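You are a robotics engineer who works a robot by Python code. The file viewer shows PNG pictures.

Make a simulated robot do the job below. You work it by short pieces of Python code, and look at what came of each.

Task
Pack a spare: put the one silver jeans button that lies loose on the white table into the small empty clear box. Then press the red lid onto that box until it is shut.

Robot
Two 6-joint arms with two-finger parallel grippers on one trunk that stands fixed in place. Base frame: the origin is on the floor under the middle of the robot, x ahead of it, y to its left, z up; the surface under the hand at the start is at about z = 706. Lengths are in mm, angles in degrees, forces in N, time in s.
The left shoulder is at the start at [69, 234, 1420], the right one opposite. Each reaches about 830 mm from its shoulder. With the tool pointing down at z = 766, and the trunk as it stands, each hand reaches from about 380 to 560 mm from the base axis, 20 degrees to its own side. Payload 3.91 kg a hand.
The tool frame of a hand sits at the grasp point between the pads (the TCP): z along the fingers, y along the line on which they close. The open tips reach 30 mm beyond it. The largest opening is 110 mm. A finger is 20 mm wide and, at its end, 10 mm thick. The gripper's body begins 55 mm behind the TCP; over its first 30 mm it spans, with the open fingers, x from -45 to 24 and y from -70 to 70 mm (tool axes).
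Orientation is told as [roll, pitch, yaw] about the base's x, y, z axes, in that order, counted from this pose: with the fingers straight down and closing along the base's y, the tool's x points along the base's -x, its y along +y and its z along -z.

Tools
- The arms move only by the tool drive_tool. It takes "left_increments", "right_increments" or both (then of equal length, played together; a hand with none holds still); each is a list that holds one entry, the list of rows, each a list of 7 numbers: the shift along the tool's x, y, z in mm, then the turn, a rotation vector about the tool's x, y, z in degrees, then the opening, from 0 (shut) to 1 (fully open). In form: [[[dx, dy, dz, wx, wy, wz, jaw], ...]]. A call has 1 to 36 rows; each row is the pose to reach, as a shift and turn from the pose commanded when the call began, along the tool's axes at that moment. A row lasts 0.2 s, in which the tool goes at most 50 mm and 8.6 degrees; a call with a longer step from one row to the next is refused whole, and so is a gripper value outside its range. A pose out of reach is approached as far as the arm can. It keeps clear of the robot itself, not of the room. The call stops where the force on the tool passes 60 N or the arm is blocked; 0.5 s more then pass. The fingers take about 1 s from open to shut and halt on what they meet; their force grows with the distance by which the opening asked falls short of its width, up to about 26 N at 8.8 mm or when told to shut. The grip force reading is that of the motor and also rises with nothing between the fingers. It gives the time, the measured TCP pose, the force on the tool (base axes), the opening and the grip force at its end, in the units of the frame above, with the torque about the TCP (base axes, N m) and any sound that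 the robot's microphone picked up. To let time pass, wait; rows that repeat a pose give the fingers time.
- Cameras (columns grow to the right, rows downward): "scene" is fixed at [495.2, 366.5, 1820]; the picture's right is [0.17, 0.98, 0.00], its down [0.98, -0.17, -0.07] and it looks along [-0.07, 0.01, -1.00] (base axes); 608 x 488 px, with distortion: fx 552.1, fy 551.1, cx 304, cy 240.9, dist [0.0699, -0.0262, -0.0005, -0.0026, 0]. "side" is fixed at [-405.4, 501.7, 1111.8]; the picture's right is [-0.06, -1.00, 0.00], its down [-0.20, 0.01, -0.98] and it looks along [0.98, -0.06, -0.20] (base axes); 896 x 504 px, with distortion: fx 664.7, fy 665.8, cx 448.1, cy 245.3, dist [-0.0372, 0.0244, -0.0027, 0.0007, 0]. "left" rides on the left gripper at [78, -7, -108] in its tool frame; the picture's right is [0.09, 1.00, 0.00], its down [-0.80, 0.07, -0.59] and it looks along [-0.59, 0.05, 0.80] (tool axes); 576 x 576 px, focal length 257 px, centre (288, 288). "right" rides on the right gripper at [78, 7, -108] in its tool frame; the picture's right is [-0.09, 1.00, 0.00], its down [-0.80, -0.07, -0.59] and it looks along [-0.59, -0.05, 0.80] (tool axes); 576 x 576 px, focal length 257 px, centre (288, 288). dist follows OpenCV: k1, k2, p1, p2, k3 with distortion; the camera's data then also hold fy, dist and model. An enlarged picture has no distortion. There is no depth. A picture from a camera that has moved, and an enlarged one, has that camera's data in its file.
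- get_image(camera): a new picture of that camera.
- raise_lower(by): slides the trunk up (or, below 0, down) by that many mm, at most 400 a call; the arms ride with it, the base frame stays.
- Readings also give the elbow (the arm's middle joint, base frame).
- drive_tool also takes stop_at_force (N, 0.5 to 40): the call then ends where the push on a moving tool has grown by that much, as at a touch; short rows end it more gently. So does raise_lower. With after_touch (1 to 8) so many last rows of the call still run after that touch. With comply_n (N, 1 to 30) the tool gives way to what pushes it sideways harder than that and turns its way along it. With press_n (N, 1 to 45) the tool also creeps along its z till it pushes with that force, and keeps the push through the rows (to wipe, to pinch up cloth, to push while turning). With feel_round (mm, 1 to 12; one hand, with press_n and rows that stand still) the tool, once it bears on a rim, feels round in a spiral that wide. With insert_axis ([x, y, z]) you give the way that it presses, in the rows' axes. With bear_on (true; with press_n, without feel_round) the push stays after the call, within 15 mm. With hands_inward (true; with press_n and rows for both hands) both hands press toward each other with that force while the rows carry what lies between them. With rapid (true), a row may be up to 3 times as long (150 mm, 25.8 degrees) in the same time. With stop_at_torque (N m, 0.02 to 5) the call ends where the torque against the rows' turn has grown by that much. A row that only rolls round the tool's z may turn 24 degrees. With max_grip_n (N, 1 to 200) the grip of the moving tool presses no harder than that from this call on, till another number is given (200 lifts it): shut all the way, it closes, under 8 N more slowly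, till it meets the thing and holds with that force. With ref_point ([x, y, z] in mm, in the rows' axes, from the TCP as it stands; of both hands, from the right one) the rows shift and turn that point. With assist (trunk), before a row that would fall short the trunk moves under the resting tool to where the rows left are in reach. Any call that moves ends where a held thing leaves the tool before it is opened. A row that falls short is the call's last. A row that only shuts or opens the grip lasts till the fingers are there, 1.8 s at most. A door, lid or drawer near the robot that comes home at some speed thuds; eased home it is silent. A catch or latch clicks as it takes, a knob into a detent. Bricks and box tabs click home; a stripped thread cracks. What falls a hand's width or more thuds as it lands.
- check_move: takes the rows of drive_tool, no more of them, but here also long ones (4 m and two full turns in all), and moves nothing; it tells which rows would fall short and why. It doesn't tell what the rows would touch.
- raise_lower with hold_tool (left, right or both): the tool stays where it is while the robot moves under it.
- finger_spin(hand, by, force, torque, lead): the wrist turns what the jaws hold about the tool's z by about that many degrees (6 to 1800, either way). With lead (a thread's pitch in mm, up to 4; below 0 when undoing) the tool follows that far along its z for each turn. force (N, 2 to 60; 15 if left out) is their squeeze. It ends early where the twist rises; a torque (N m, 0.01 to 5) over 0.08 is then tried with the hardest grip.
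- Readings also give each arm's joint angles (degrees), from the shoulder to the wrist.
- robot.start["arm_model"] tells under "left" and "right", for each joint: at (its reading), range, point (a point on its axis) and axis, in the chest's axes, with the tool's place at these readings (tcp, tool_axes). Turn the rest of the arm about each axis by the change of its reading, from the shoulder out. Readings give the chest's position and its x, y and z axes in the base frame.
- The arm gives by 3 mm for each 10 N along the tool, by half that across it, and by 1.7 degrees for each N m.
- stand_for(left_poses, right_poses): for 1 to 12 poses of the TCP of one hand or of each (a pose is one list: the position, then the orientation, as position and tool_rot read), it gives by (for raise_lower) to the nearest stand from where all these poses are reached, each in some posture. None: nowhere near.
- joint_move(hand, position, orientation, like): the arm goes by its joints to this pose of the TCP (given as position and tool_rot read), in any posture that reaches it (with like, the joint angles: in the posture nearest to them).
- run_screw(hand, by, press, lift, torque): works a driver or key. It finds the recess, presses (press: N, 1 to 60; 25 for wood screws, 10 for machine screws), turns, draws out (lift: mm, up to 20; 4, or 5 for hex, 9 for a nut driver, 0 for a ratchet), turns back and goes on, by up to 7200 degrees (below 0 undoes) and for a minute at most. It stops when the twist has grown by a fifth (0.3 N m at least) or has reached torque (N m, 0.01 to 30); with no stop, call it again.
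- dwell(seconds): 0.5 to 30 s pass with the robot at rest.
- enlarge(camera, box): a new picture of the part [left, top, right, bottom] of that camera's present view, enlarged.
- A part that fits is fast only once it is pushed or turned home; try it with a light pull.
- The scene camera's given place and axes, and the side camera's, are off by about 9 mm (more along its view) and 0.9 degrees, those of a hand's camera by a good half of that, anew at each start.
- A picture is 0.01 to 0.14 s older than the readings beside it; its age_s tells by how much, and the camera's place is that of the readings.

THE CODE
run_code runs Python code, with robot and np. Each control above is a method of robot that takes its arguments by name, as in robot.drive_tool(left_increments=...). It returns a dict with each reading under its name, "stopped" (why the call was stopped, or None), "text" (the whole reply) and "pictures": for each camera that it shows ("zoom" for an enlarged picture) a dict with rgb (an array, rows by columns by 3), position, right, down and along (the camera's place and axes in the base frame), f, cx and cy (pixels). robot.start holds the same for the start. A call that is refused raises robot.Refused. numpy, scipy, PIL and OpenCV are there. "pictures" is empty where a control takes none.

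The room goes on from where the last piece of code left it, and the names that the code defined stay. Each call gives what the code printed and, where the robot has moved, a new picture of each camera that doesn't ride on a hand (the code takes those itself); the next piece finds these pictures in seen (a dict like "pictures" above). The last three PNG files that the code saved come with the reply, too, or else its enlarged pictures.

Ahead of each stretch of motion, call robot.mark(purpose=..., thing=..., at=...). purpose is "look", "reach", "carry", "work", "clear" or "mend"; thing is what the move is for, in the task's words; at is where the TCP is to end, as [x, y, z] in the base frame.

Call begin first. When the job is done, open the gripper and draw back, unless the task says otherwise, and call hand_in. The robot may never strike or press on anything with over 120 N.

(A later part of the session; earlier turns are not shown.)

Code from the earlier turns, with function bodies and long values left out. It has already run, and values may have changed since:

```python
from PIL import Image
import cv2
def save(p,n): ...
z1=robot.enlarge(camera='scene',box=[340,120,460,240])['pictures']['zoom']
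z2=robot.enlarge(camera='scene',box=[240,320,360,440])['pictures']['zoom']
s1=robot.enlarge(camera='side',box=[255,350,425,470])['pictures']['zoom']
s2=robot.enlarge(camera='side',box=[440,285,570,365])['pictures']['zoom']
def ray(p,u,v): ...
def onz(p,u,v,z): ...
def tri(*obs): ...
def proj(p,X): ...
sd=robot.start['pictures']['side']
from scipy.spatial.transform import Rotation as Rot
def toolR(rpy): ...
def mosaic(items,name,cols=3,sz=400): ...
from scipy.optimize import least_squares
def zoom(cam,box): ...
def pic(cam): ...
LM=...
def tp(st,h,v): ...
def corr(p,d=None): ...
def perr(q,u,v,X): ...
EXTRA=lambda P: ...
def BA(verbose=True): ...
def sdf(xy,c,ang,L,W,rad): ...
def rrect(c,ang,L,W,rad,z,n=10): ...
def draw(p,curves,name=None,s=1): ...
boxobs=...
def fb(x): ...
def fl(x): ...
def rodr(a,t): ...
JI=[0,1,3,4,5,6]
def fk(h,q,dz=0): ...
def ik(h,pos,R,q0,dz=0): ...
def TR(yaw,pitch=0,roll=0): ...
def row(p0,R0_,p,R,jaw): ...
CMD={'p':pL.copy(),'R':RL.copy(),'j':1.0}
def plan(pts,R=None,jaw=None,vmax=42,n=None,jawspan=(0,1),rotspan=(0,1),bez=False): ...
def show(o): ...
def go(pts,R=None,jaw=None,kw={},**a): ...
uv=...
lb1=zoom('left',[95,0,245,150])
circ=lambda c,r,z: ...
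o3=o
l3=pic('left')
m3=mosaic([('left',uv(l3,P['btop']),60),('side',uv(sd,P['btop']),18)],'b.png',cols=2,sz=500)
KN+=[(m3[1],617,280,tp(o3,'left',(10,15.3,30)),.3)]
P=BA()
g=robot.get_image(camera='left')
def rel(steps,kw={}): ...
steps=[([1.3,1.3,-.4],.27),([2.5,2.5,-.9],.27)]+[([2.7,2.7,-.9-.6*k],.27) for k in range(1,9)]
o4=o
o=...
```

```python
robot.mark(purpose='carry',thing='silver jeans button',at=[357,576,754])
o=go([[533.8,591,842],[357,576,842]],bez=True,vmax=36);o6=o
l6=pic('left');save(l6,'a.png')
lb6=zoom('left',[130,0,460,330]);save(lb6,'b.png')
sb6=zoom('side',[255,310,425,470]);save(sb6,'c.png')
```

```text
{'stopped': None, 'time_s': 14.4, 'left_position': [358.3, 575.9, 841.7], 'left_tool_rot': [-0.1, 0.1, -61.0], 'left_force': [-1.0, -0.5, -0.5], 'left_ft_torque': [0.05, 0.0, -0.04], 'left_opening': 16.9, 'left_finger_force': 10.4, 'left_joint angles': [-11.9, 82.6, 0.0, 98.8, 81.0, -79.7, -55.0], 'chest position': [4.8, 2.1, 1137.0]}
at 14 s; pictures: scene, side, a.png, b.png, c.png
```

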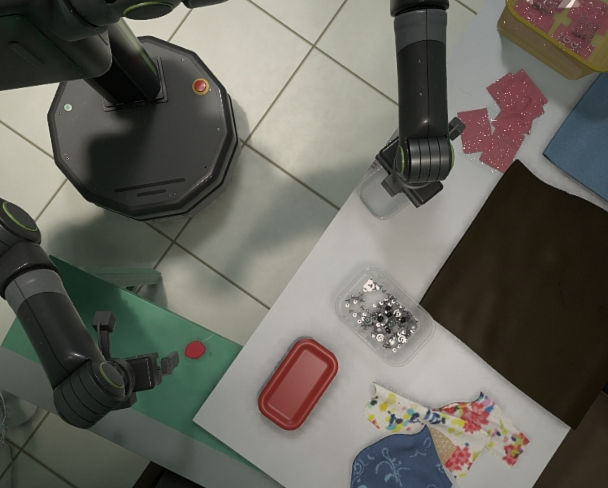

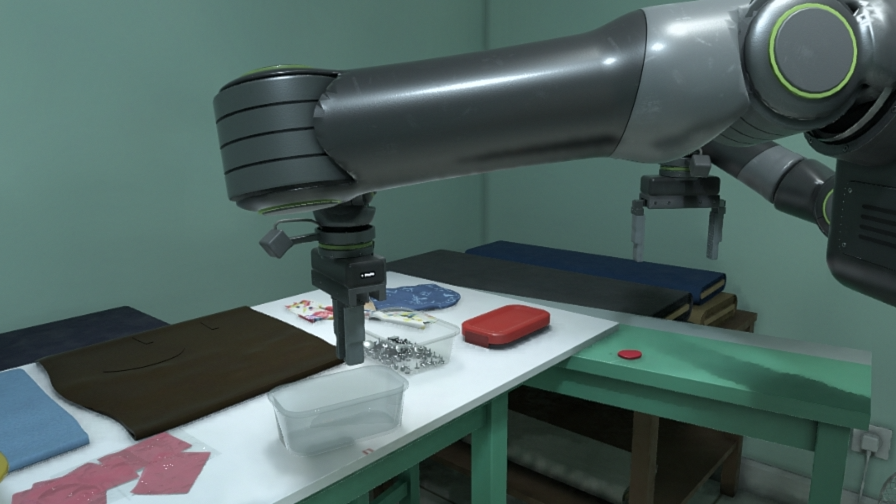

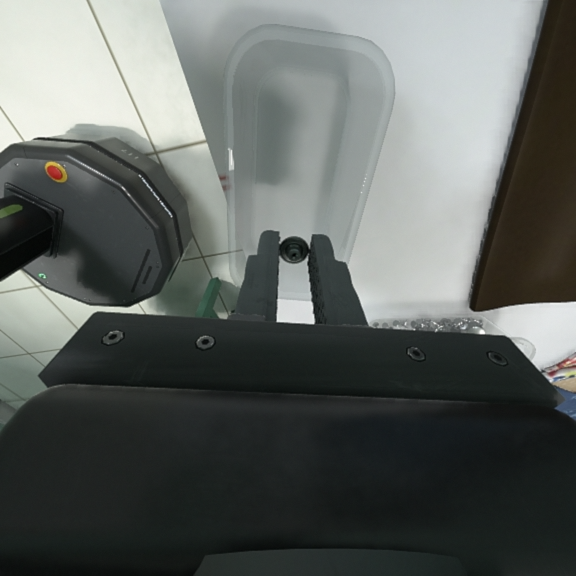

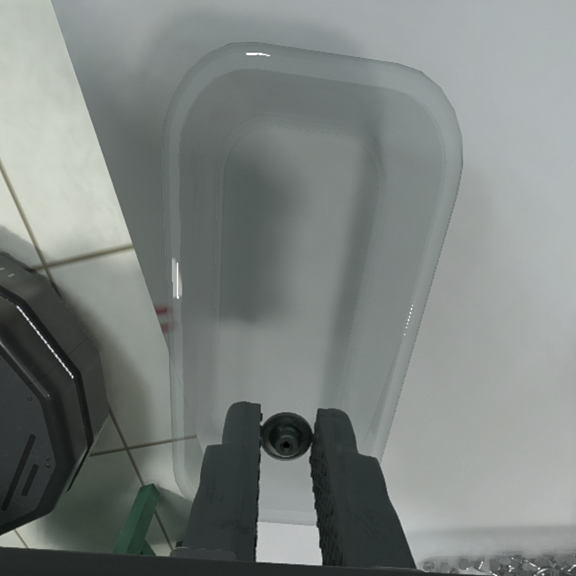

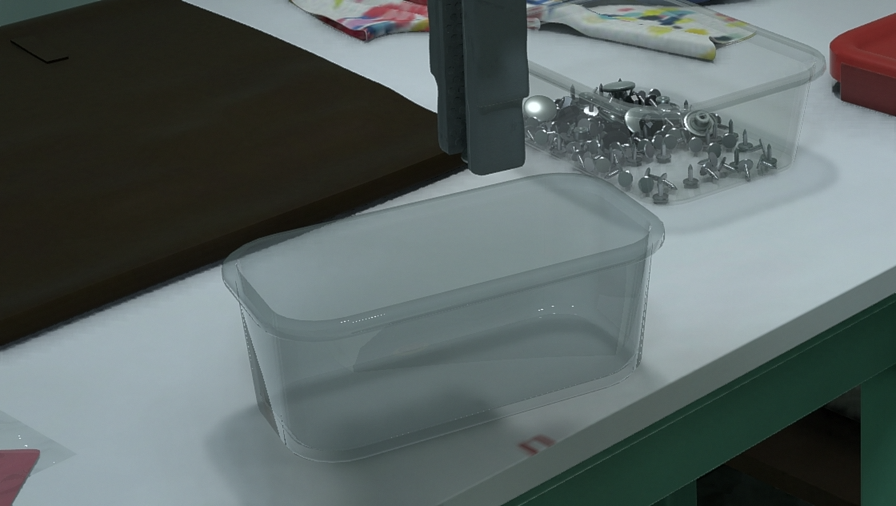

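```python
lb6a=zoom('left',[210,10,410,210]);lb6b=zoom('left',[210,150,380,320])
def enh(p,lo=2,hi=98):
    g=p['rgb'].astype(float);a,b=np.percentile(g,[lo,hi]);return np.clip((g-a)*255/(b-a),0,255).astype(np.uint8)
Image.fromarray(np.hstack([enh(lb6a),enh(lb6b)])).save('a.png')
o=go([[357,576,759]],vmax=24)
o=rel([([0,0,-.9*k],0) for k in range(1,11)],dict(stop_at_force=2));print(o['stopped']);o7=o
sb7=zoom('side',[255,350,425,470]);save(sb7,'c.png');l7=pic('left');save(l7,'b.png')
```

```text
{'stopped': None, 'time_s': 15.8, 'left_position': [355.6, 575.6, 757.9], 'left_tool_rot': [-0.2, 0.1, -61.0], 'left_force': [0.2, 0.5, 0.5], 'left_ft_torque': [0.04, -0.04, 0.04], 'left_opening': 16.9, 'left_finger_force': 10.3, 'left_joint angles': [-8.3, 66.4, 0.0, 92.6, 66.0, -83.0, -60.6], 'chest position': [4.7, 2.1, 1137.0]}
time_s: 17.7
left_position: [357.1, 575.3, 754.3]
left_tool_rot: [-0.2, 0.1, -61.0]
left_force: [0.3, -0.3, 0.4]
left_ft_torque: [0.01, 0.0, 0.02]
left_opening: 16.9
left_finger_force: 10.5
left_joint angles: [-8.0, 65.6, 0.0, 91.8, 65.3, -83.0, -61.2]
left_elbow: [66.5, 551.9, 993.8]

stopped in row 7 (left hand): the force on the tool changed by as much as was asked; the commanded pose now lies on the row's line, as far along as the tool got
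at 18 s; pictures: scene, side, a.png, c.png, b.png
```

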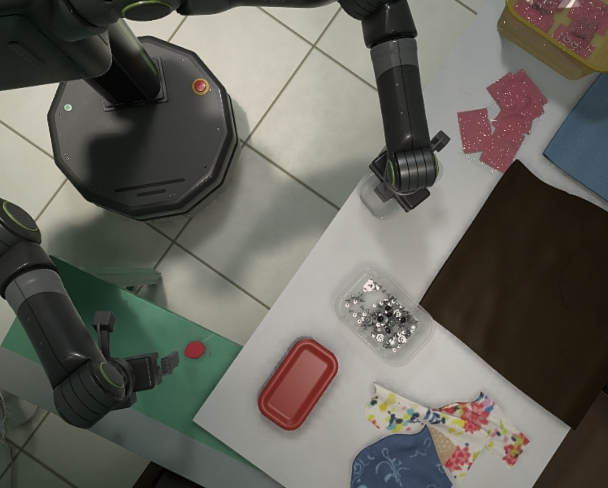

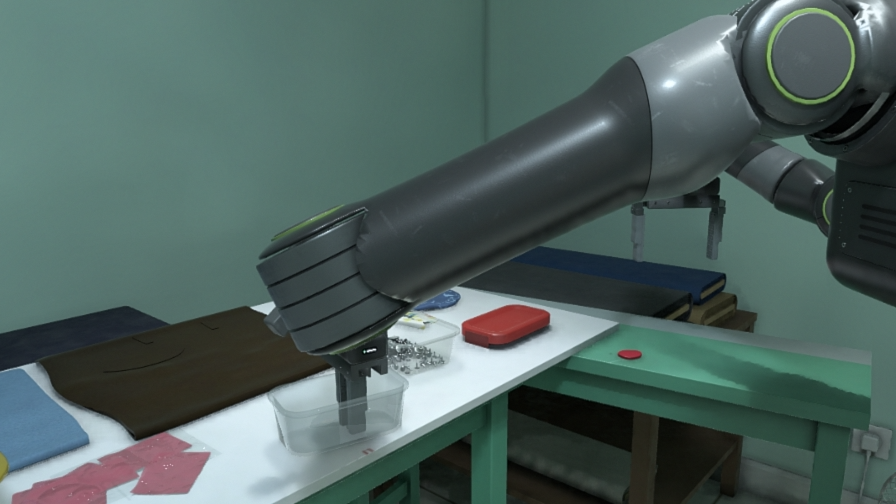

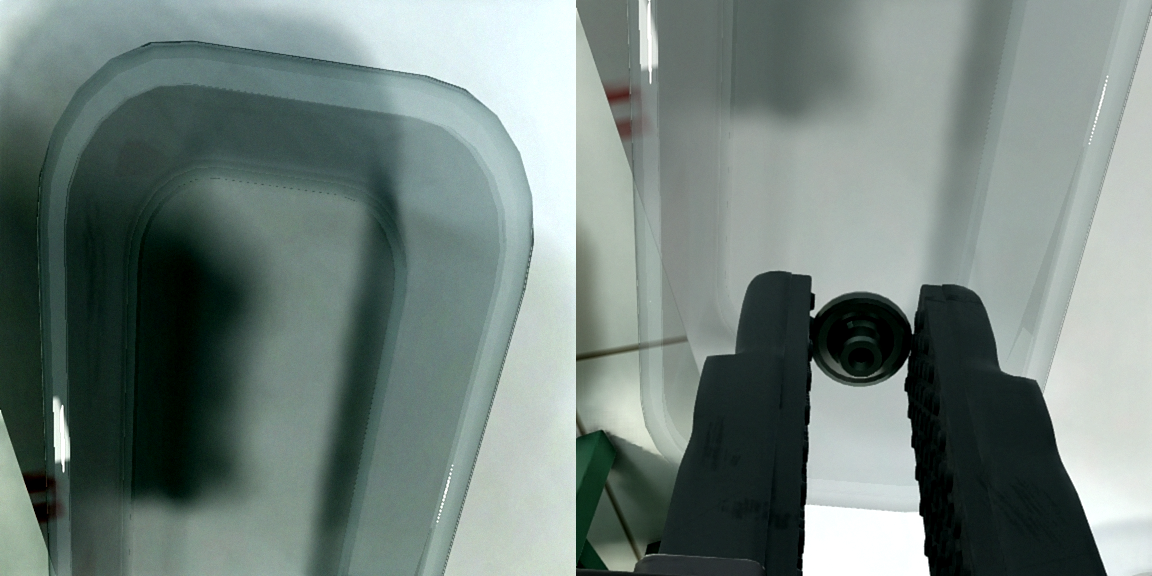

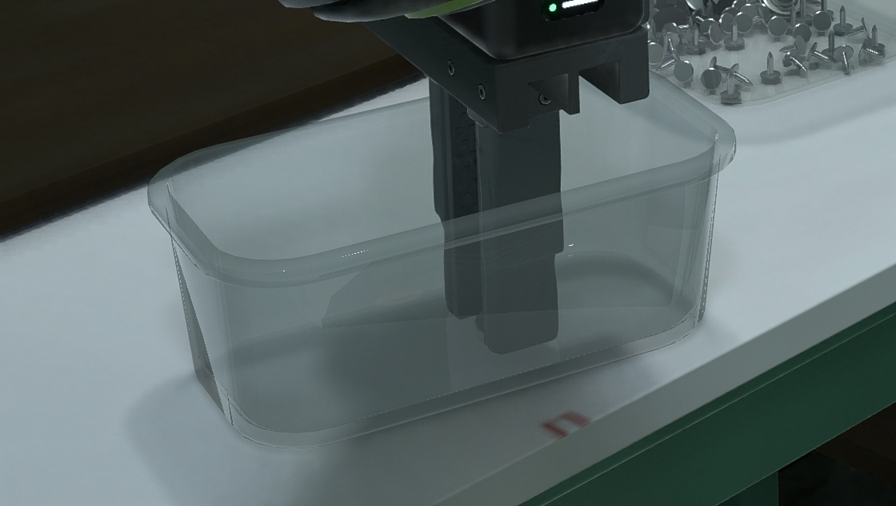

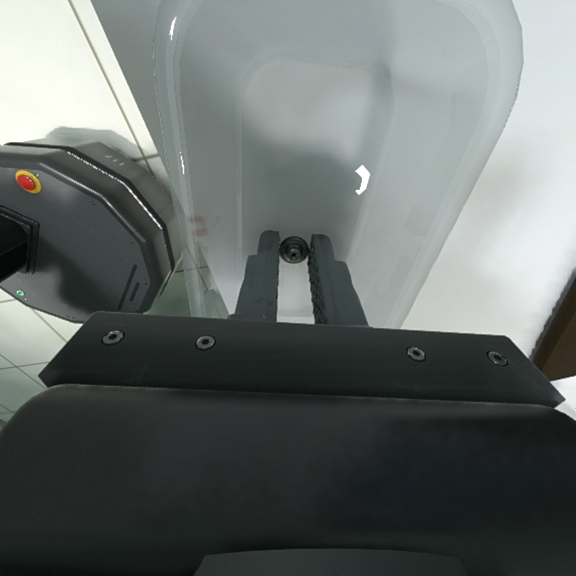

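```python
lb7=zoom('left',[140,0,540,330])
robot.mark(purpose='clear',thing='silver jeans button',at=[357,576,755])
o=rel([([0,0,0],0.26)])
robot.mark(purpose='reach',thing='red lid',at=[700,332,757])
rows,p,R,j=plan([[357,575.5,832],[385,556,842],[600,405,832],[700,332,828]],TR(-44),1.0,bez=True,vmax=42,jawspan=(.25,.85),rotspan=(.2,1))
q=np.array(o['left_joint angles'])[JI]
for r_ in rows:
    pp=CMD['p']+CMD['R']@r_[:3];q,e=ik('left',pp,CMD['R']@Rot.from_rotvec(np.radians(r_[3:6])).as_matrix(),q,-279);print(pp.round(),round(r_[6],2),q.round(),fk('left',q,-279)[2][2].round())
o=go([[357,575.5,832],[385,556,842],[600,405,832],[700,332,828]],TR(-44),1.0,bez=True,vmax=42,jawspan=(.25,.85),rotspan=(.2,1));o8=o
if o:
    l8=pic('left');save(l8,'a.png');ll8=zoom('left',[130,0,460,330]);save(ll8,'b.png')
    zb8=zoom('scene',[340,120,460,240]);save(zb8,'c.png')
```

```text
time_s: 18.5
left_position: [357.0, 575.3, 754.2]
left_tool_rot: [-0.2, 0.1, -61.0]
left_force: [-0.5, -0.7, 0.3]
left_mean force: [-0.08, 0.13, 0.52]
left_ft_torque: [0.02, -0.04, 0.01]
left_opening: 28.7
left_finger_force: 0.0
left_joint angles: [-8.0, 65.5, 0.0, 91.8, 65.3, -83.1, -61.2]
left_elbow: [66.5, 551.9, 993.8]

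[357. 575. 756.] 0.26 [ -8.  66.  92.  65. -83. -61.] [ 70. 557. 989.]
[357. 575. 770.] 0.26 [ -9.  68.  94.  68. -83. -60.] [  70.  563. 1002.]
[359. 574. 798.] 0.26 [ -9.  73.  96.  72. -83. -58.] [  71.  573. 1030.]
[367. 568. 834.] 0.26 [ -8.  78.  98.  77. -84. -55.] [  79.  581. 1058.]
[400. 545. 839.] 0.26 [  2.  70.  98.  70. -95. -52.] [ 111.  566. 1013.]
[434. 522. 839.] 0.36 [  10.   61.   96.   63. -103.  -50.] [149. 544. 974.]
[467. 498. 838.] 0.47 [  17.   54.   93.   55. -109.  -49.] [189. 516. 946.]
[501. 475. 837.] 0.57 [  24.   47.   89.   48. -112.  -49.] [227. 486. 929.]
[534. 451. 835.] 0.67 [  29.   41.   84.   41. -114.  -49.] [263. 455. 921.]
[567. 428. 834.] 0.77 [  35.   36.   78.   35. -114.  -49.] [296. 424. 920.]
[601. 404. 832.] 0.88 [  40.   31.   71.   29. -113.  -49.] [326. 395. 927.]
[634. 380. 831.] 0.98 [  46.   27.   62.   24. -109.  -49.] [355. 366. 941.]
[665. 357. 829.] 1.0 [  52.   23.   52.   21. -105.  -48.] [381. 340. 963.]
[688. 341. 828.] 1.0 [  57.   21.   42.   18. -100.  -47.] [400. 321. 985.]
[698. 333. 828.] 1.0 [ 60.  20.  37.  17. -98. -47.] [409. 311. 999.]
[700. 332. 828.] 1.0 [ 60.  20.  36.  17. -97. -47.] [ 411.  310. 1001.]
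{'stopped': None, 'time_s': 22.4, 'left_position': [701.9, 332.6, 826.8], 'left_tool_rot': [0.1, 0.1, -44.1], 'left_force': [-0.1, -1.0, 0.2], 'left_ft_torque': [0.04, 0.02, 0.03], 'left_opening': 107.4, 'left_finger_force': 0.2, 'left_joint angles': [59.9, 20.5, 0.0, 36.5, 17.3, -97.2, -47.4], 'chest position': [5.7, 2.3, 1135.6]}
at 22 s; pictures: scene, side, a.png, b.png, c.png
```

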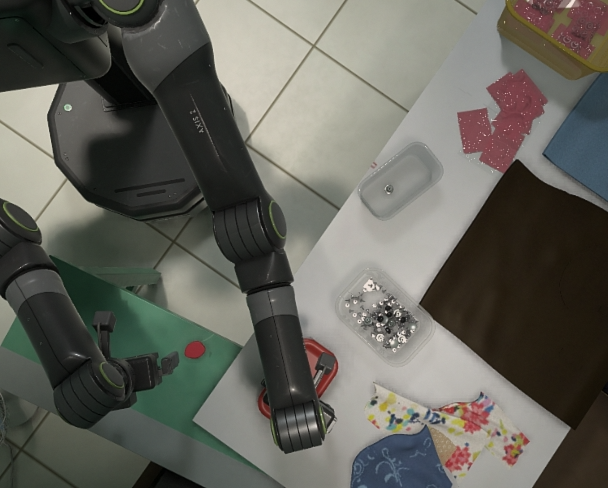

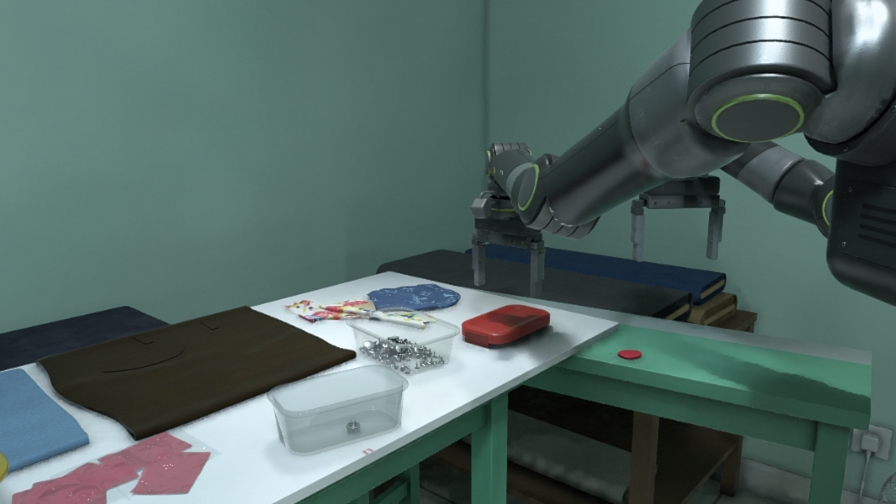

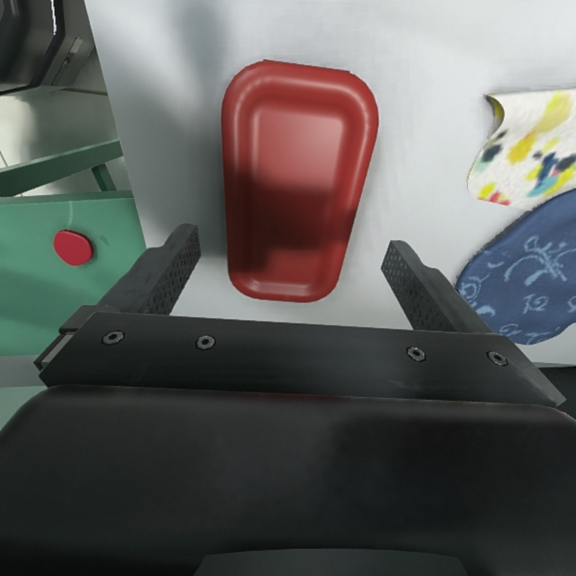

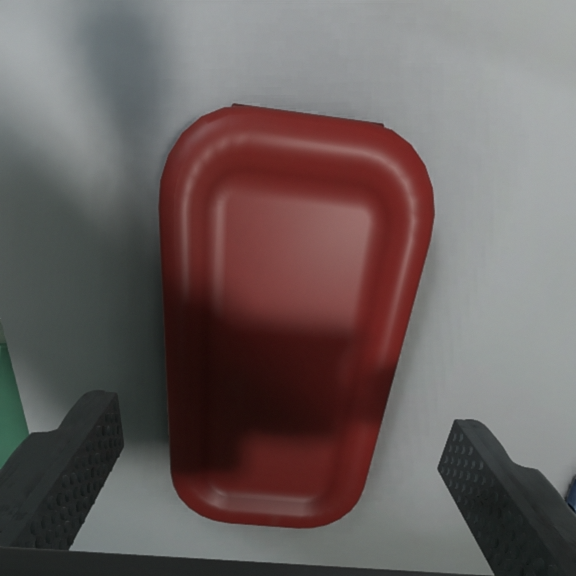

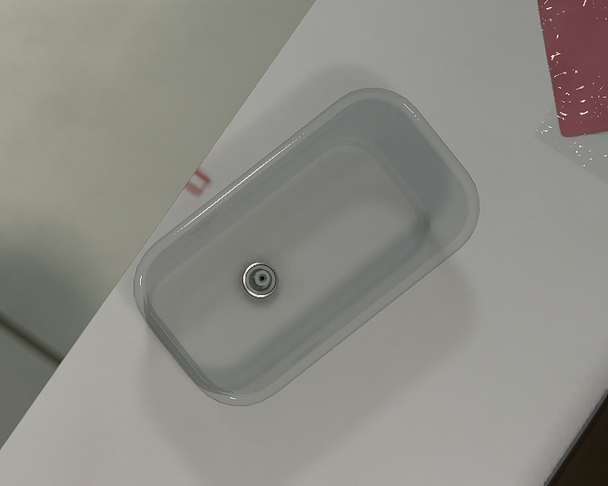

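```python
LM['tab1'].append((ll8,233,104));LM['tab2'].append((ll8,383,124))
EXTRA=lambda P:[(P[n][2]-720.2)/0.6 for n in ('corner','mark','tab1b','tab2b')]+[(P['p1'][2]-720.9)/1]
m8=mosaic([('left',uv(l8,P['stain']),25),('side',(508,305),50)],'c.png',cols=2,sz=500)
P=BA()
def redmask(p):
    a=p['rgb'].astype(float);m=((a[...,0]>1.45*a[...,1]+4)&(a[...,0]>1.35*a[...,2])).astype(np.uint8)
    m=cv2.morphologyEx(m,cv2.MORPH_OPEN,np.ones((3,3),np.uint8))
    cs,_=cv2.findContours(m,cv2.RETR_EXTERNAL,cv2.CHAIN_APPROX_NONE);return max(cs,key=cv2.contourArea)[:,0].astype(float)+.5
from scipy.spatial import ConvexHull
def hull_res(p,X,pts):
    q=corr(p);U=proj(q,X);H=ConvexHull(U);d=(pts@H.equations[:,:2].T+H.equations[:,2]).max(1)
    return d*((X.mean(0)-q['position'])@q['along'])/q['f']
def lidX(c,ang,L,W,rad,zb=730,h=14.5):
    return np.vstack([rrect(c,ang,L,W,rad,zb,7),rrect(c,ang,L,W,rad,zb+h,7),rrect(c,ang,L-10,W-10,rad-5,zb+h+2.3,7)])
for p in (ll8,l8,z2):
    pts=redmask(p)[::4]
    s=least_squares(lambda x:hull_res(p,lidX(x[:2],*x[2:6]),pts),[700,332,136,171,98,29],loss='soft_l1',f_scale=.4);print(s.x.round(1),np.abs(s.fun).mean().round(2))
obs=[(p,redmask(p)[::4]) for p in (ll8,z2)]
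s=least_squares(lambda x:np.concatenate([hull_res(p,lidX(x[:2],*x[2:6]),pts) for p,pts in obs]),[700,332,136,171,98,29],loss='soft_l1',f_scale=.4);LD=s.x;print(LD.round(1))
draw(ll8,[rrect(LD[:2],*LD[2:6],z) for z in (744.5,730)],'a.png');draw(s2,[rrect(LD[:2],*LD[2:6],z) for z in (744.5,730)],'b.png');
```

```text
corner [736.7 117.4 719.4] [0.4, 0.9, 0.2]
stain [620.3 168.7 704.8] [0.5, 0.6, 0.3, 0.4]
mark [302.1 554.4 720.1] [0.5, 0.1, 0.9, 1.0]
btop [533.3 591.4 727.3] [0.6, 0.6, 0.9, 1.1, 0.5, 0.8, 0.9, 0.4]
p1 [226.1 737.8 720.8] [0.2, 0.4, 0.3]
p2 [227.2 797.7 722.5] [0.0, 0.0]
p3 [260.5 799.5 721.5] [0.4, 0.3, 0.2]
p4 [186.9 803.4 721. ] [0.2, 0.2]
p5 [162.8 858.1 719.6] [0.0, 0.0]
p6 [161.  882.2 720.6] [0.1, 0.1]
tab1 [621.4 374.4 741.6] [1.1, 0.2, 0.9, 1.8]
tab2 [656.3 409.3 740.9] [0.8, 0.4, 0.6, 0.8]
tab1b [620.7 373.6 720. ] [0.3, 0.3]
tab2b [656.2 409.5 720. ] [0.3, 0.4]
bdisc [533.5 591.3 719.9] [0.4, 1.0, 0.4, 0.9, 0.8, 1.0]
[0.3, 0.8, 1.1, 1.6, 0.6, 0.6, 0.2, 0.5, 0.7, 1.1, 1.1, 1.4, 0.5, 0.5, 0.4, 1.6, 2.7, 2.2, 1.9, 0.4, 0.9, 1.2, 0.9]
{'scene': array([ 3.51, -6.38, -1.03, -1.06,  0.43, -0.22]), 'side': array([-2.19, -2.79,  0.16, -0.28,  0.19,  0.35]), 'left': array([-3.64,  2.21,  7.37, -0.1 ,  0.01, -0.04]), 'right': array([ 2.26,  1.87, 18.15, -0.12, -0.05, -0.02])}
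cost 83.25511142027639
[699.6 333.4 135.3 166.8  95.5  28.7] 0.16
[699.4 333.6 135.3 166.   94.9  28.6] 0.26
[701.3 332.3 135.1 169.   96.9  29.3] 0.17
[700.8 332.5 135.3 169.6  96.   29. ]
at 22 s; pictures: c.png, a.png, b.png
```

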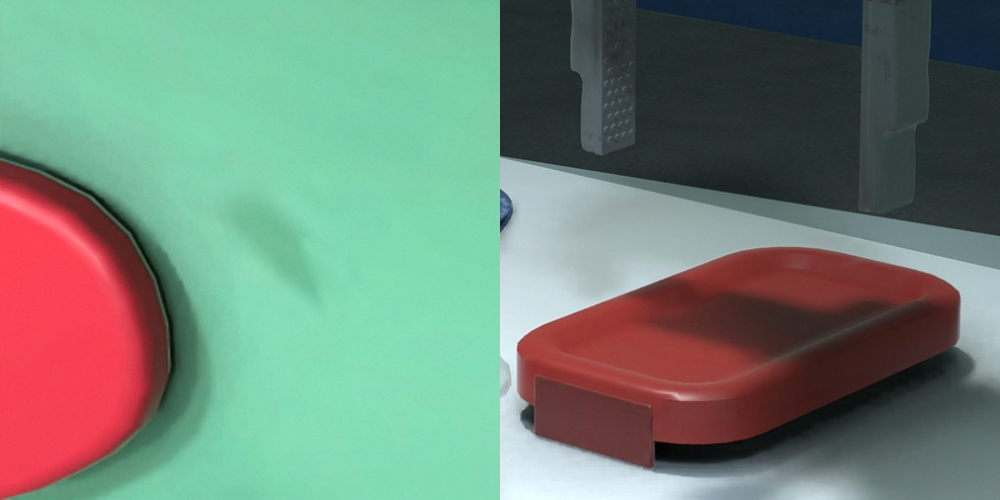

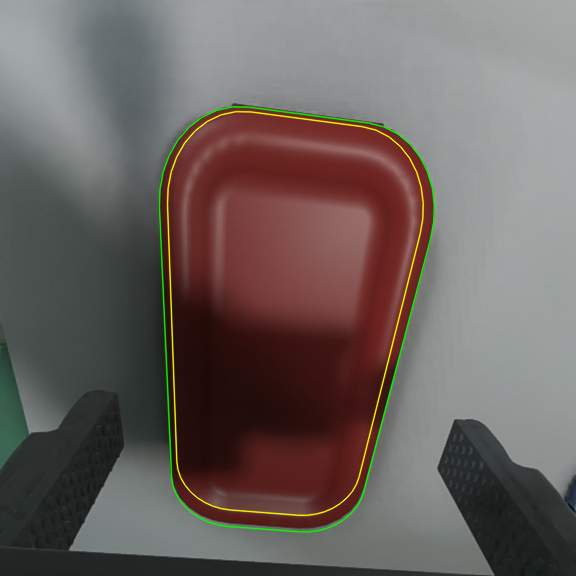

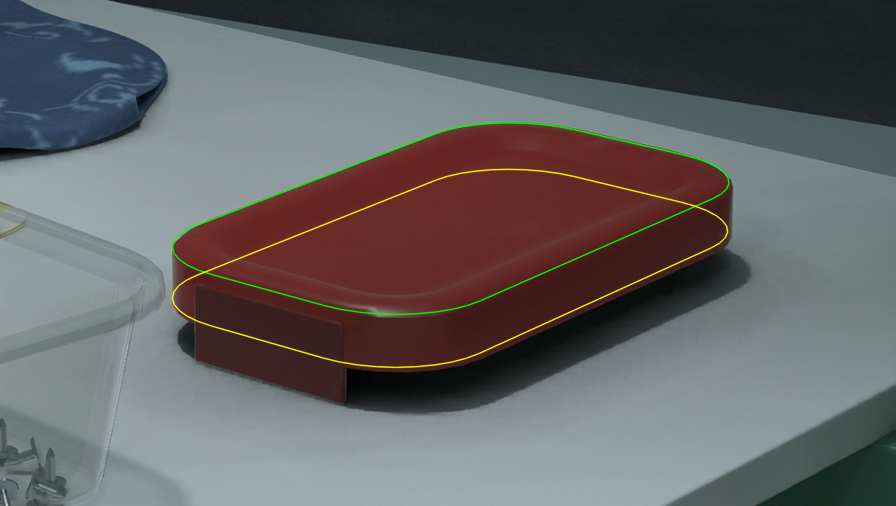

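```python
def lidM(x,shape):
    L,W,rad,h,ch=shape
    X=np.vstack([rrect([0,0],0,L,W,rad,0,7),rrect([0,0],0,L,W,rad,h,7),rrect([0,0],0,L-12,W-12,rad-6,h+ch,7)])
    return X@lidR(x).T+x[:3]
def lidR(x): return Rot.from_euler('ZYX',x[3:6],degrees=True).as_matrix()
def sel(p,f): pts=redmask(p)[::4];return pts[[f(u,v) for u,v in pts]]
obs=[(ll8,sel(ll8,lambda u,v:not(228<u<388 and v<135))),(z2,sel(z2,lambda u,v:not(350<u<445 and v<145))),(s2,sel(s2,lambda u,v:not(190<u<352 and v>290)))]
def f(x): return np.concatenate([hull_res(p,lidM(x[:6],x[6:]),pts) for p,pts in obs])
s=least_squares(f,[700,332,729,135.3,0,0,170,97,29,14,2],loss='soft_l1',f_scale=.4);LF=s.x;print(LF.round(2),np.abs(s.fun).mean().round(2))
X=lidM(LF[:6],LF[6:]);q=dict(s2);q['rgb']=(255*(s2['rgb']/255.)**.6).astype(np.uint8);draw(q,[X[:28],X[28:56]],'b.png')
rr=pic('right');save(rr,'a.png');c=uv(rr,[700,332,735]);print(c)
sz=zoom('side',[515,300,560,340]);Image.fromarray((255*(sz['rgb']/255.)**.55).astype(np.uint8)).save('c.png')
```

```text
[700.91 332.39 728.08 135.42  -0.18  -0.07 169.75  96.13  29.1   16.02   2.03] 0.39
(np.float64(509.99101340875274), np.float64(258.1196286446141))
at 22 s; pictures: b.png, a.png, c.png
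```

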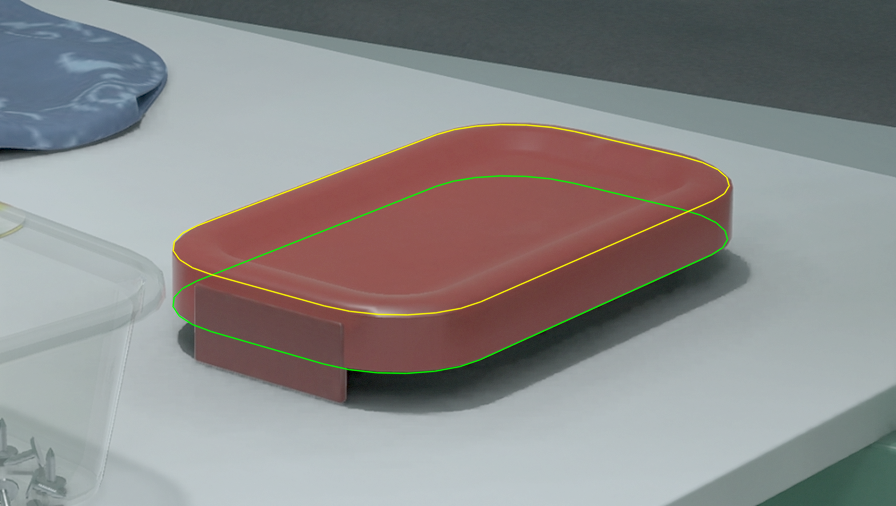

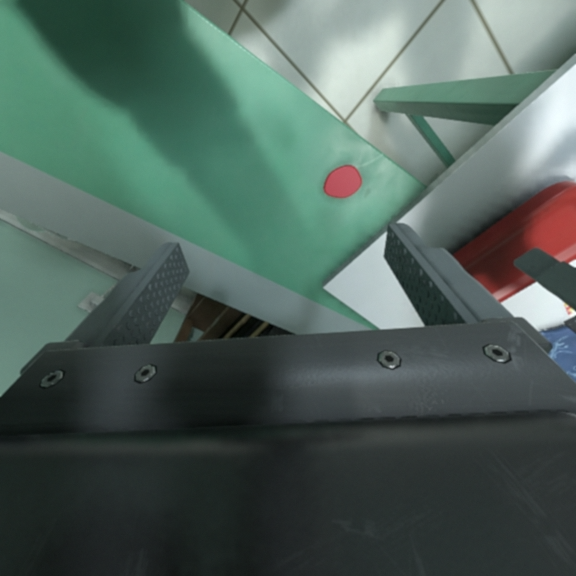

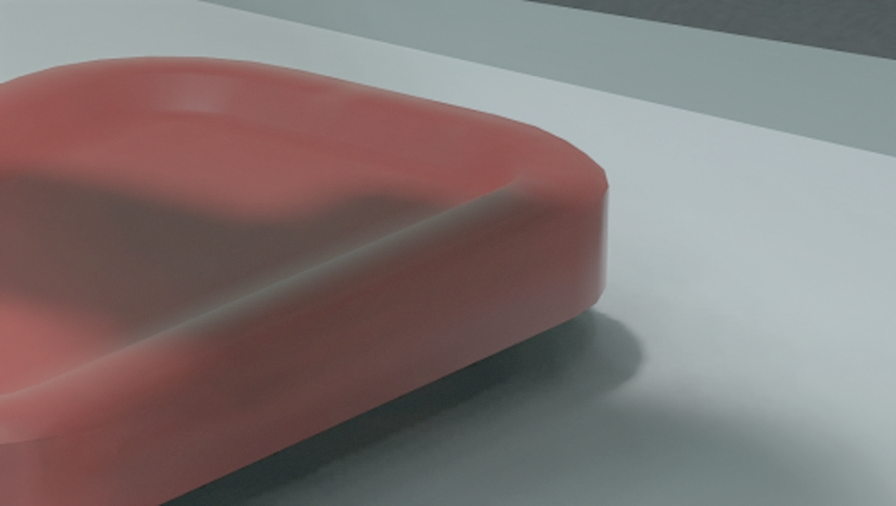

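```python
o=go([[700.3,332.6,783]],TR(-44.7),1.0,vmax=20)
e=np.array([700.4,332.8,756.5])-o['left_position'];print('left to go',e)
if np.abs(e[:2]).max()<4:
    o=rel([(np.r_[e[:2]*min(1,2*f)*.7,e[2]*f],1.0) for f in (.12,.3,.48,.66,.82,.94,1)],dict(stop_at_force=4));print(o['stopped']);o9=o
l9=pic('left');save(l9,'a.png');s9=zoom('side',[440,285,570,365]);save(s9,'b.png')
```

```text
{'stopped': None, 'time_s': 24.0, 'left_position': [701.2, 332.6, 781.4], 'left_tool_rot': [0.0, 0.2, -44.6], 'left_force': [0.1, -0.2, -0.3], 'left_ft_torque': [0.0, 0.01, -0.02], 'left_opening': 107.4, 'left_finger_force': 0.1, 'left_joint angles': [60.4, 19.3, 0.0, 27.0, 16.6, -88.4, -49.4], 'chest position': [5.7, 2.3, 1135.6]}
left to go [ -0.8   0.2 -24.9]
time_s: 26.1
left_position: [702.4, 334.7, 756.4]
left_tool_rot: [0.0, 0.2, -44.6]
left_force: [0.3, 0.4, 0.7]
left_ft_torque: [0.0, 0.01, -0.02]
left_opening: 107.4
left_finger_force: 0.0
left_joint angles: [63.4, 18.7, 0.0, 15.6, 16.4, -80.2, -51.4]
left_elbow: [418.5, 292.6, 1017.9]

None
at 26 s; pictures: scene, side, a.png, b.png
```

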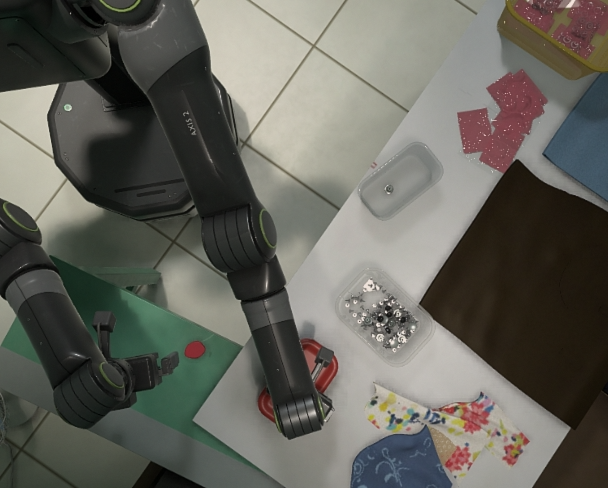

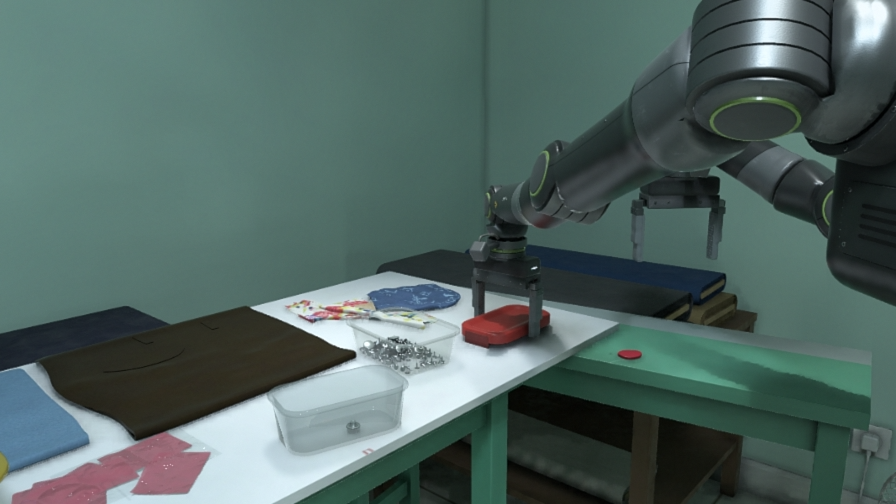

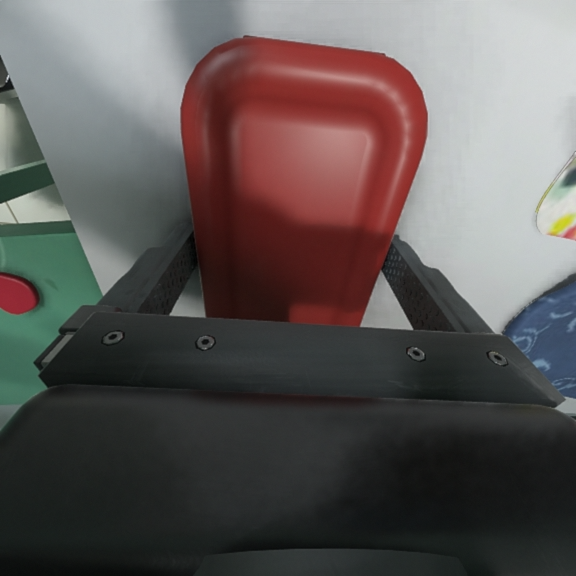

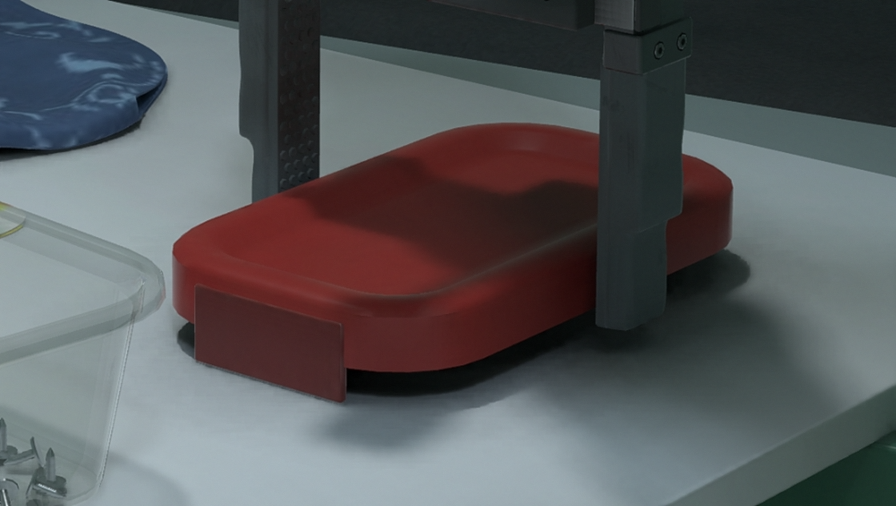

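```python
o=rel([([-1.2,-1.2,0],0.93),([-1.2,-1.2,0],0.7)],dict(max_grip_n=24));o10=o
l10=pic('left');save(l10,'a.png');s10=zoom('side',[440,285,570,365]);save(s10,'b.png');ll10=zoom('left',[130,0,470,340])
```

```text
time_s: 27.6
left_position: [698.8, 332.3, 758.0]
left_tool_rot: [-0.1, 0.2, -44.6]
left_force: [0.0, 0.9, -0.1]
left_ft_torque: [0.0, 0.01, 0.0]
left_opening: 96.7
left_finger_force: 26.2
left_joint angles: [61.2, 18.6, 0.0, 20.6, 16.4, -83.0, -50.4]
left_elbow: [412.2, 295.5, 1004.6]
at 28 s; pictures: scene, side, a.png, b.png
```

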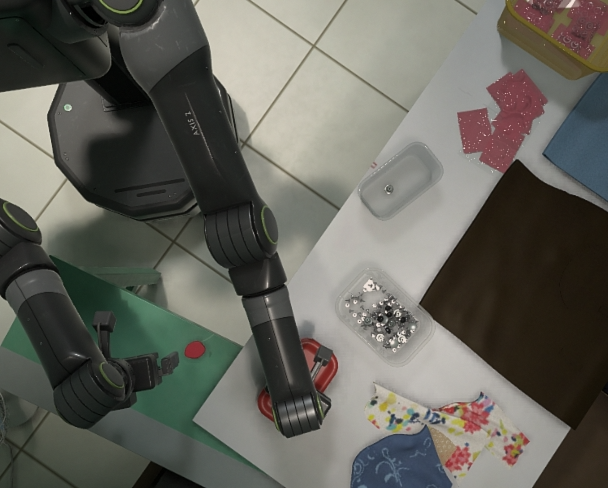

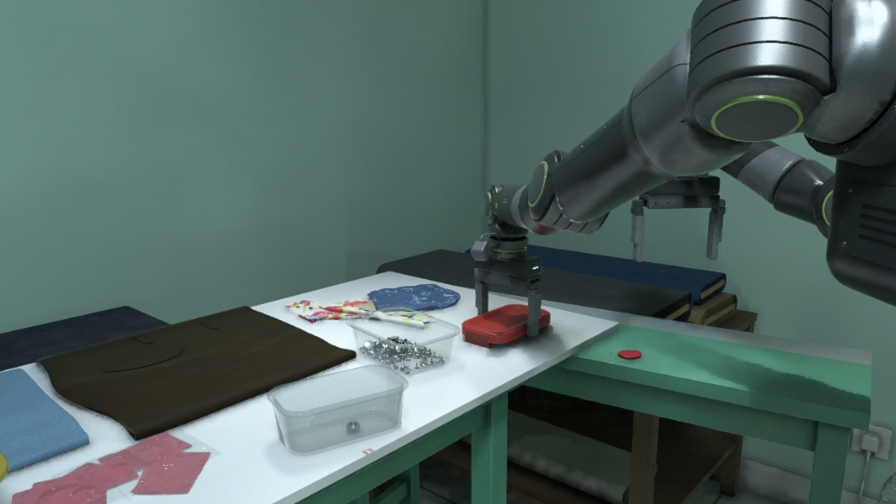

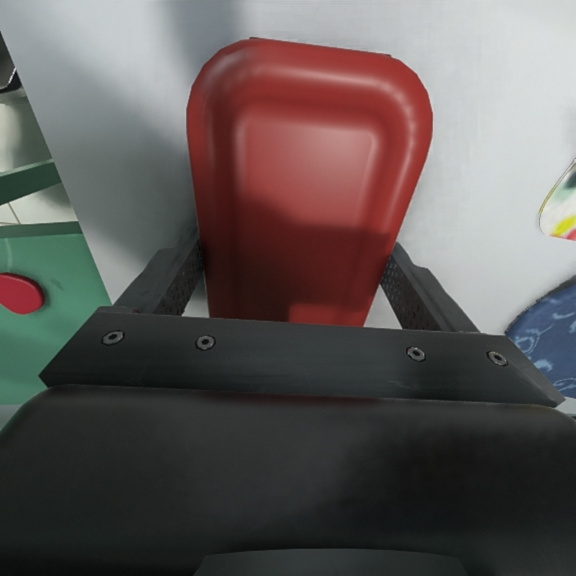

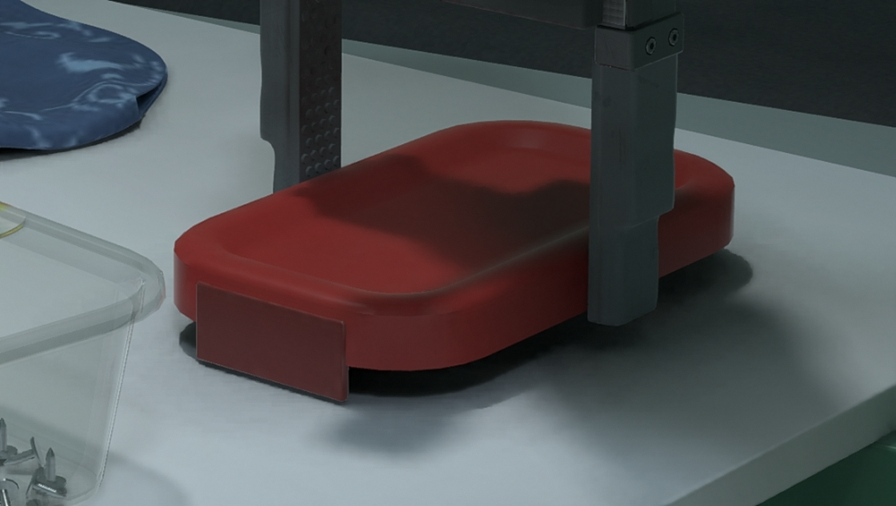

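```python
sb10=zoom('side',[255,350,425,470]);save(sb10,'a.png')
def boxX(x,z0=777,z1=779): return np.vstack([rrect(x[:2],x[2],x[3],x[4],x[5],z0,7),rrect(x[:2],x[2],x[3]-1.5,x[4]-1.5,x[5]-.75,z1,7),rrect(x[:2],x[2],x[3]-6,x[4]-6,x[5]-3,z1+1.5,7)])
A6=np.array([(38,240),(41,175),(50,135),(78,88),(110,60),(150,42),(195,41),(300,57),(420,74),(462,88),(497,117),(522,160),(532,205),(533,240),(525,290),(490,420),(455,555),(43,400),(47,520)],float)
B6=np.array([(628,20),(635,200),(641,400),(650,437),(668,461),(810,505),(915,511),(1046,388),(1100,190),(1145,30)],float)-[576,0]
A7=np.array([(155,50),(160,120),(522,30),(522,70),(512,108),(460,213),(405,320)],float)
A1=np.array([(95,20),(140,240),(183,455),(205,500),(250,532),(375,547),(410,540),(436,510)],float)
BO=[(lb6a,A6),(lb6b,B6),(l7,A7),(lb1,A1)]+[(p,np.array(pts,float)) for p,pts in boxobs]
s=least_squares(lambda x:np.concatenate([hull_res(p,boxX(x,x[6],x[7]),pts) for p,pts in BO]),[350,589,119,162,91,26,777,779]);BX=s.x;print(BX.round(1))
for p,pts in BO:print(p['cam'],hull_res(p,boxX(BX,BX[6],BX[7]),pts).round(1))
for grp in (BO[:2],BO[4:5],BO[5:6],BO[6:7]):
    s=least_squares(lambda x:np.concatenate([hull_res(p,boxX(x,BX[6],BX[7]),pts) for p,pts in grp]),BX[:6]);print(grp[0][0]['cam'],s.x.round(1),np.abs(s.fun).mean().round(2))
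# shift of the box since the start
def shift(a,b,roi):
    x0,y0,x1,y1=roi;g=lambda p:cv2.Laplacian(cv2.GaussianBlur(p['rgb'].mean(2).astype(np.float32),(0,0),1.5),cv2.CV_32F)[y0:y1,x0:x1]
    w=np.eye(2,3,dtype=np.float32);cv2.findTransformECC(g(a),g(b),w,cv2.MOTION_TRANSLATION);return w[:,2].round(2)
print(shift(z1,zb8,(330,75,490,250)),shift(z1,zb8,(150,330,300,415)),shift(z1,zb8,(530,60,600,150)))
print(shift(s1,sb10,(140,170,330,300)),shift(s1,sb10,(660,110,745,340)),shift(s1,sb10,(530,400,620,450)))
X=boxX(BX,BX[6],BX[7]);draw(sb10,[X[:28]],'a.png');draw(lb6,[X[:28]],'b.png');
```

```text
[349.7 590.1 117.8 164.2  92.2  26.5 774.8 778.7]
left [-1.3 -1.3 -0.6 -0.5 -0.5  0.1  0.3  0.3  0.7  0.7  0.5  0.4  0.1  0.1  0.   0.6  1.5 -1.2 -1.2]
left [-1.3 -1.5 -1.3 -1.3 -1.4 -0.9 -1.3  0.6 -0.  -0.3]
left [-2.7 -1.5  0.5  0.5  0.3  0.3  0.4]
left [ 2.4  1.2  0.9  1.9  1.5  0.4 -0.5 -1.3]
scene [-0.6 -0.3  0.5  1.5  1.8  0.8 -0.7 -1.1 -1.5 -1.1 -1.1 -0.7  0.1  0.  -0.2 -0.3 -0.5  0.1 -0.5]
side [-1.4 -0.4 -0.   0.4  0.6  0.6  0.3  0.4  1.4  1.   0.3 -0.6 -0.6  0.4  0.8 -0.1 -1.7 -2.3]
left [ 0.   0.7 -0.2  1.1  2.7  4.2  3.6  1.5  0.4 -1.6 -0.7 -1.  -0.6  0.2 -0.3]
left [349.9 591.3 118.2 162.7  91.4  26.4] 0.19
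scene [349.5 589.5 118.2 162.8  93.4  28.3] 0.26
side [351.1 589.1 118.9 163.4  93.6  28. ] 0.26
left [348.1 590.4 119.1 163.1  92.4  24.5] 0.56
[1.26 1.81] [1.76 2.29] [-0.02  0.01]
Traceback (most recent call last):
  File "code25", line 18, in <module>
    print(shift(s1,sb10,(140,170,330,300)),shift(s1,sb10,(660,110,745,340)),shift(s1,sb10,(530,400,620,450)))
                                           ~~~~~^^^^^^^^^^^^^^^^^^^^^^^^^^^
  File "code25", line 16, in shift
    w=np.eye(2,3,dtype=np.float32);cv2.findTransformECC(g(a),g(b),w,cv2.MOTION_TRANSLATION);return w[:,2].round(2)
                                   ~~~~~~~~~~~~~~~~~~~~^^^^^^^^^^^^^^^^^^^^^^^^^^^^^^^^^^^^
cv2.error: OpenCV(4.12.0) /io/opencv/modules/video/src/ecc.cpp:589: error: (-7:Iterations do not converge) The algorithm stopped before its convergence. The correlation is going to be minimized. Images may be uncorrelated or non-overlapped in function 'findTransformECC'
at 28 s; pictures: a.png
```

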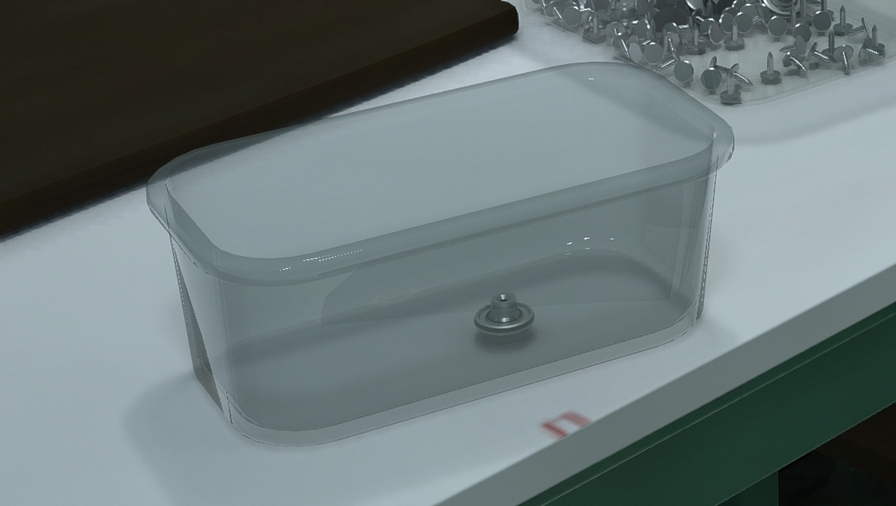

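```python
robot.mark(purpose='carry',thing='red lid',at=[350.5,592,800])
CMD['p']=np.array([699.,332,758])
o=go([[699,332,830],[660,361,837],[352,591,840],[350.4,592.1,825]],TR(-61.8),bez=True,vmax=38,rotspan=(.15,.95));o11=o
l11=pic('left');save(l11,'a.png');s11=zoom('side',[255,330,425,460]);save(s11,'b.png');z11=zoom('scene',[345,120,465,240]);save(z11,'c.png');ll11=zoom('left',[130,0,470,340])
```

```text
{'stopped': None, 'time_s': 32.2, 'left_position': [350.8, 591.4, 824.6], 'left_tool_rot': [0.1, 0.1, -61.6], 'left_force': [-0.1, -0.5, 0.1], 'left_ft_torque': [0.0, 0.01, 0.05], 'left_opening': 96.7, 'left_finger_force': 26.1, 'left_joint angles': [-13.4, 81.2, 0.0, 96.0, 80.0, -77.7, -58.9], 'chest position': [5.2, 3.9, 1135.6]}
at 32 s; pictures: scene, side, a.png, b.png, c.png
```

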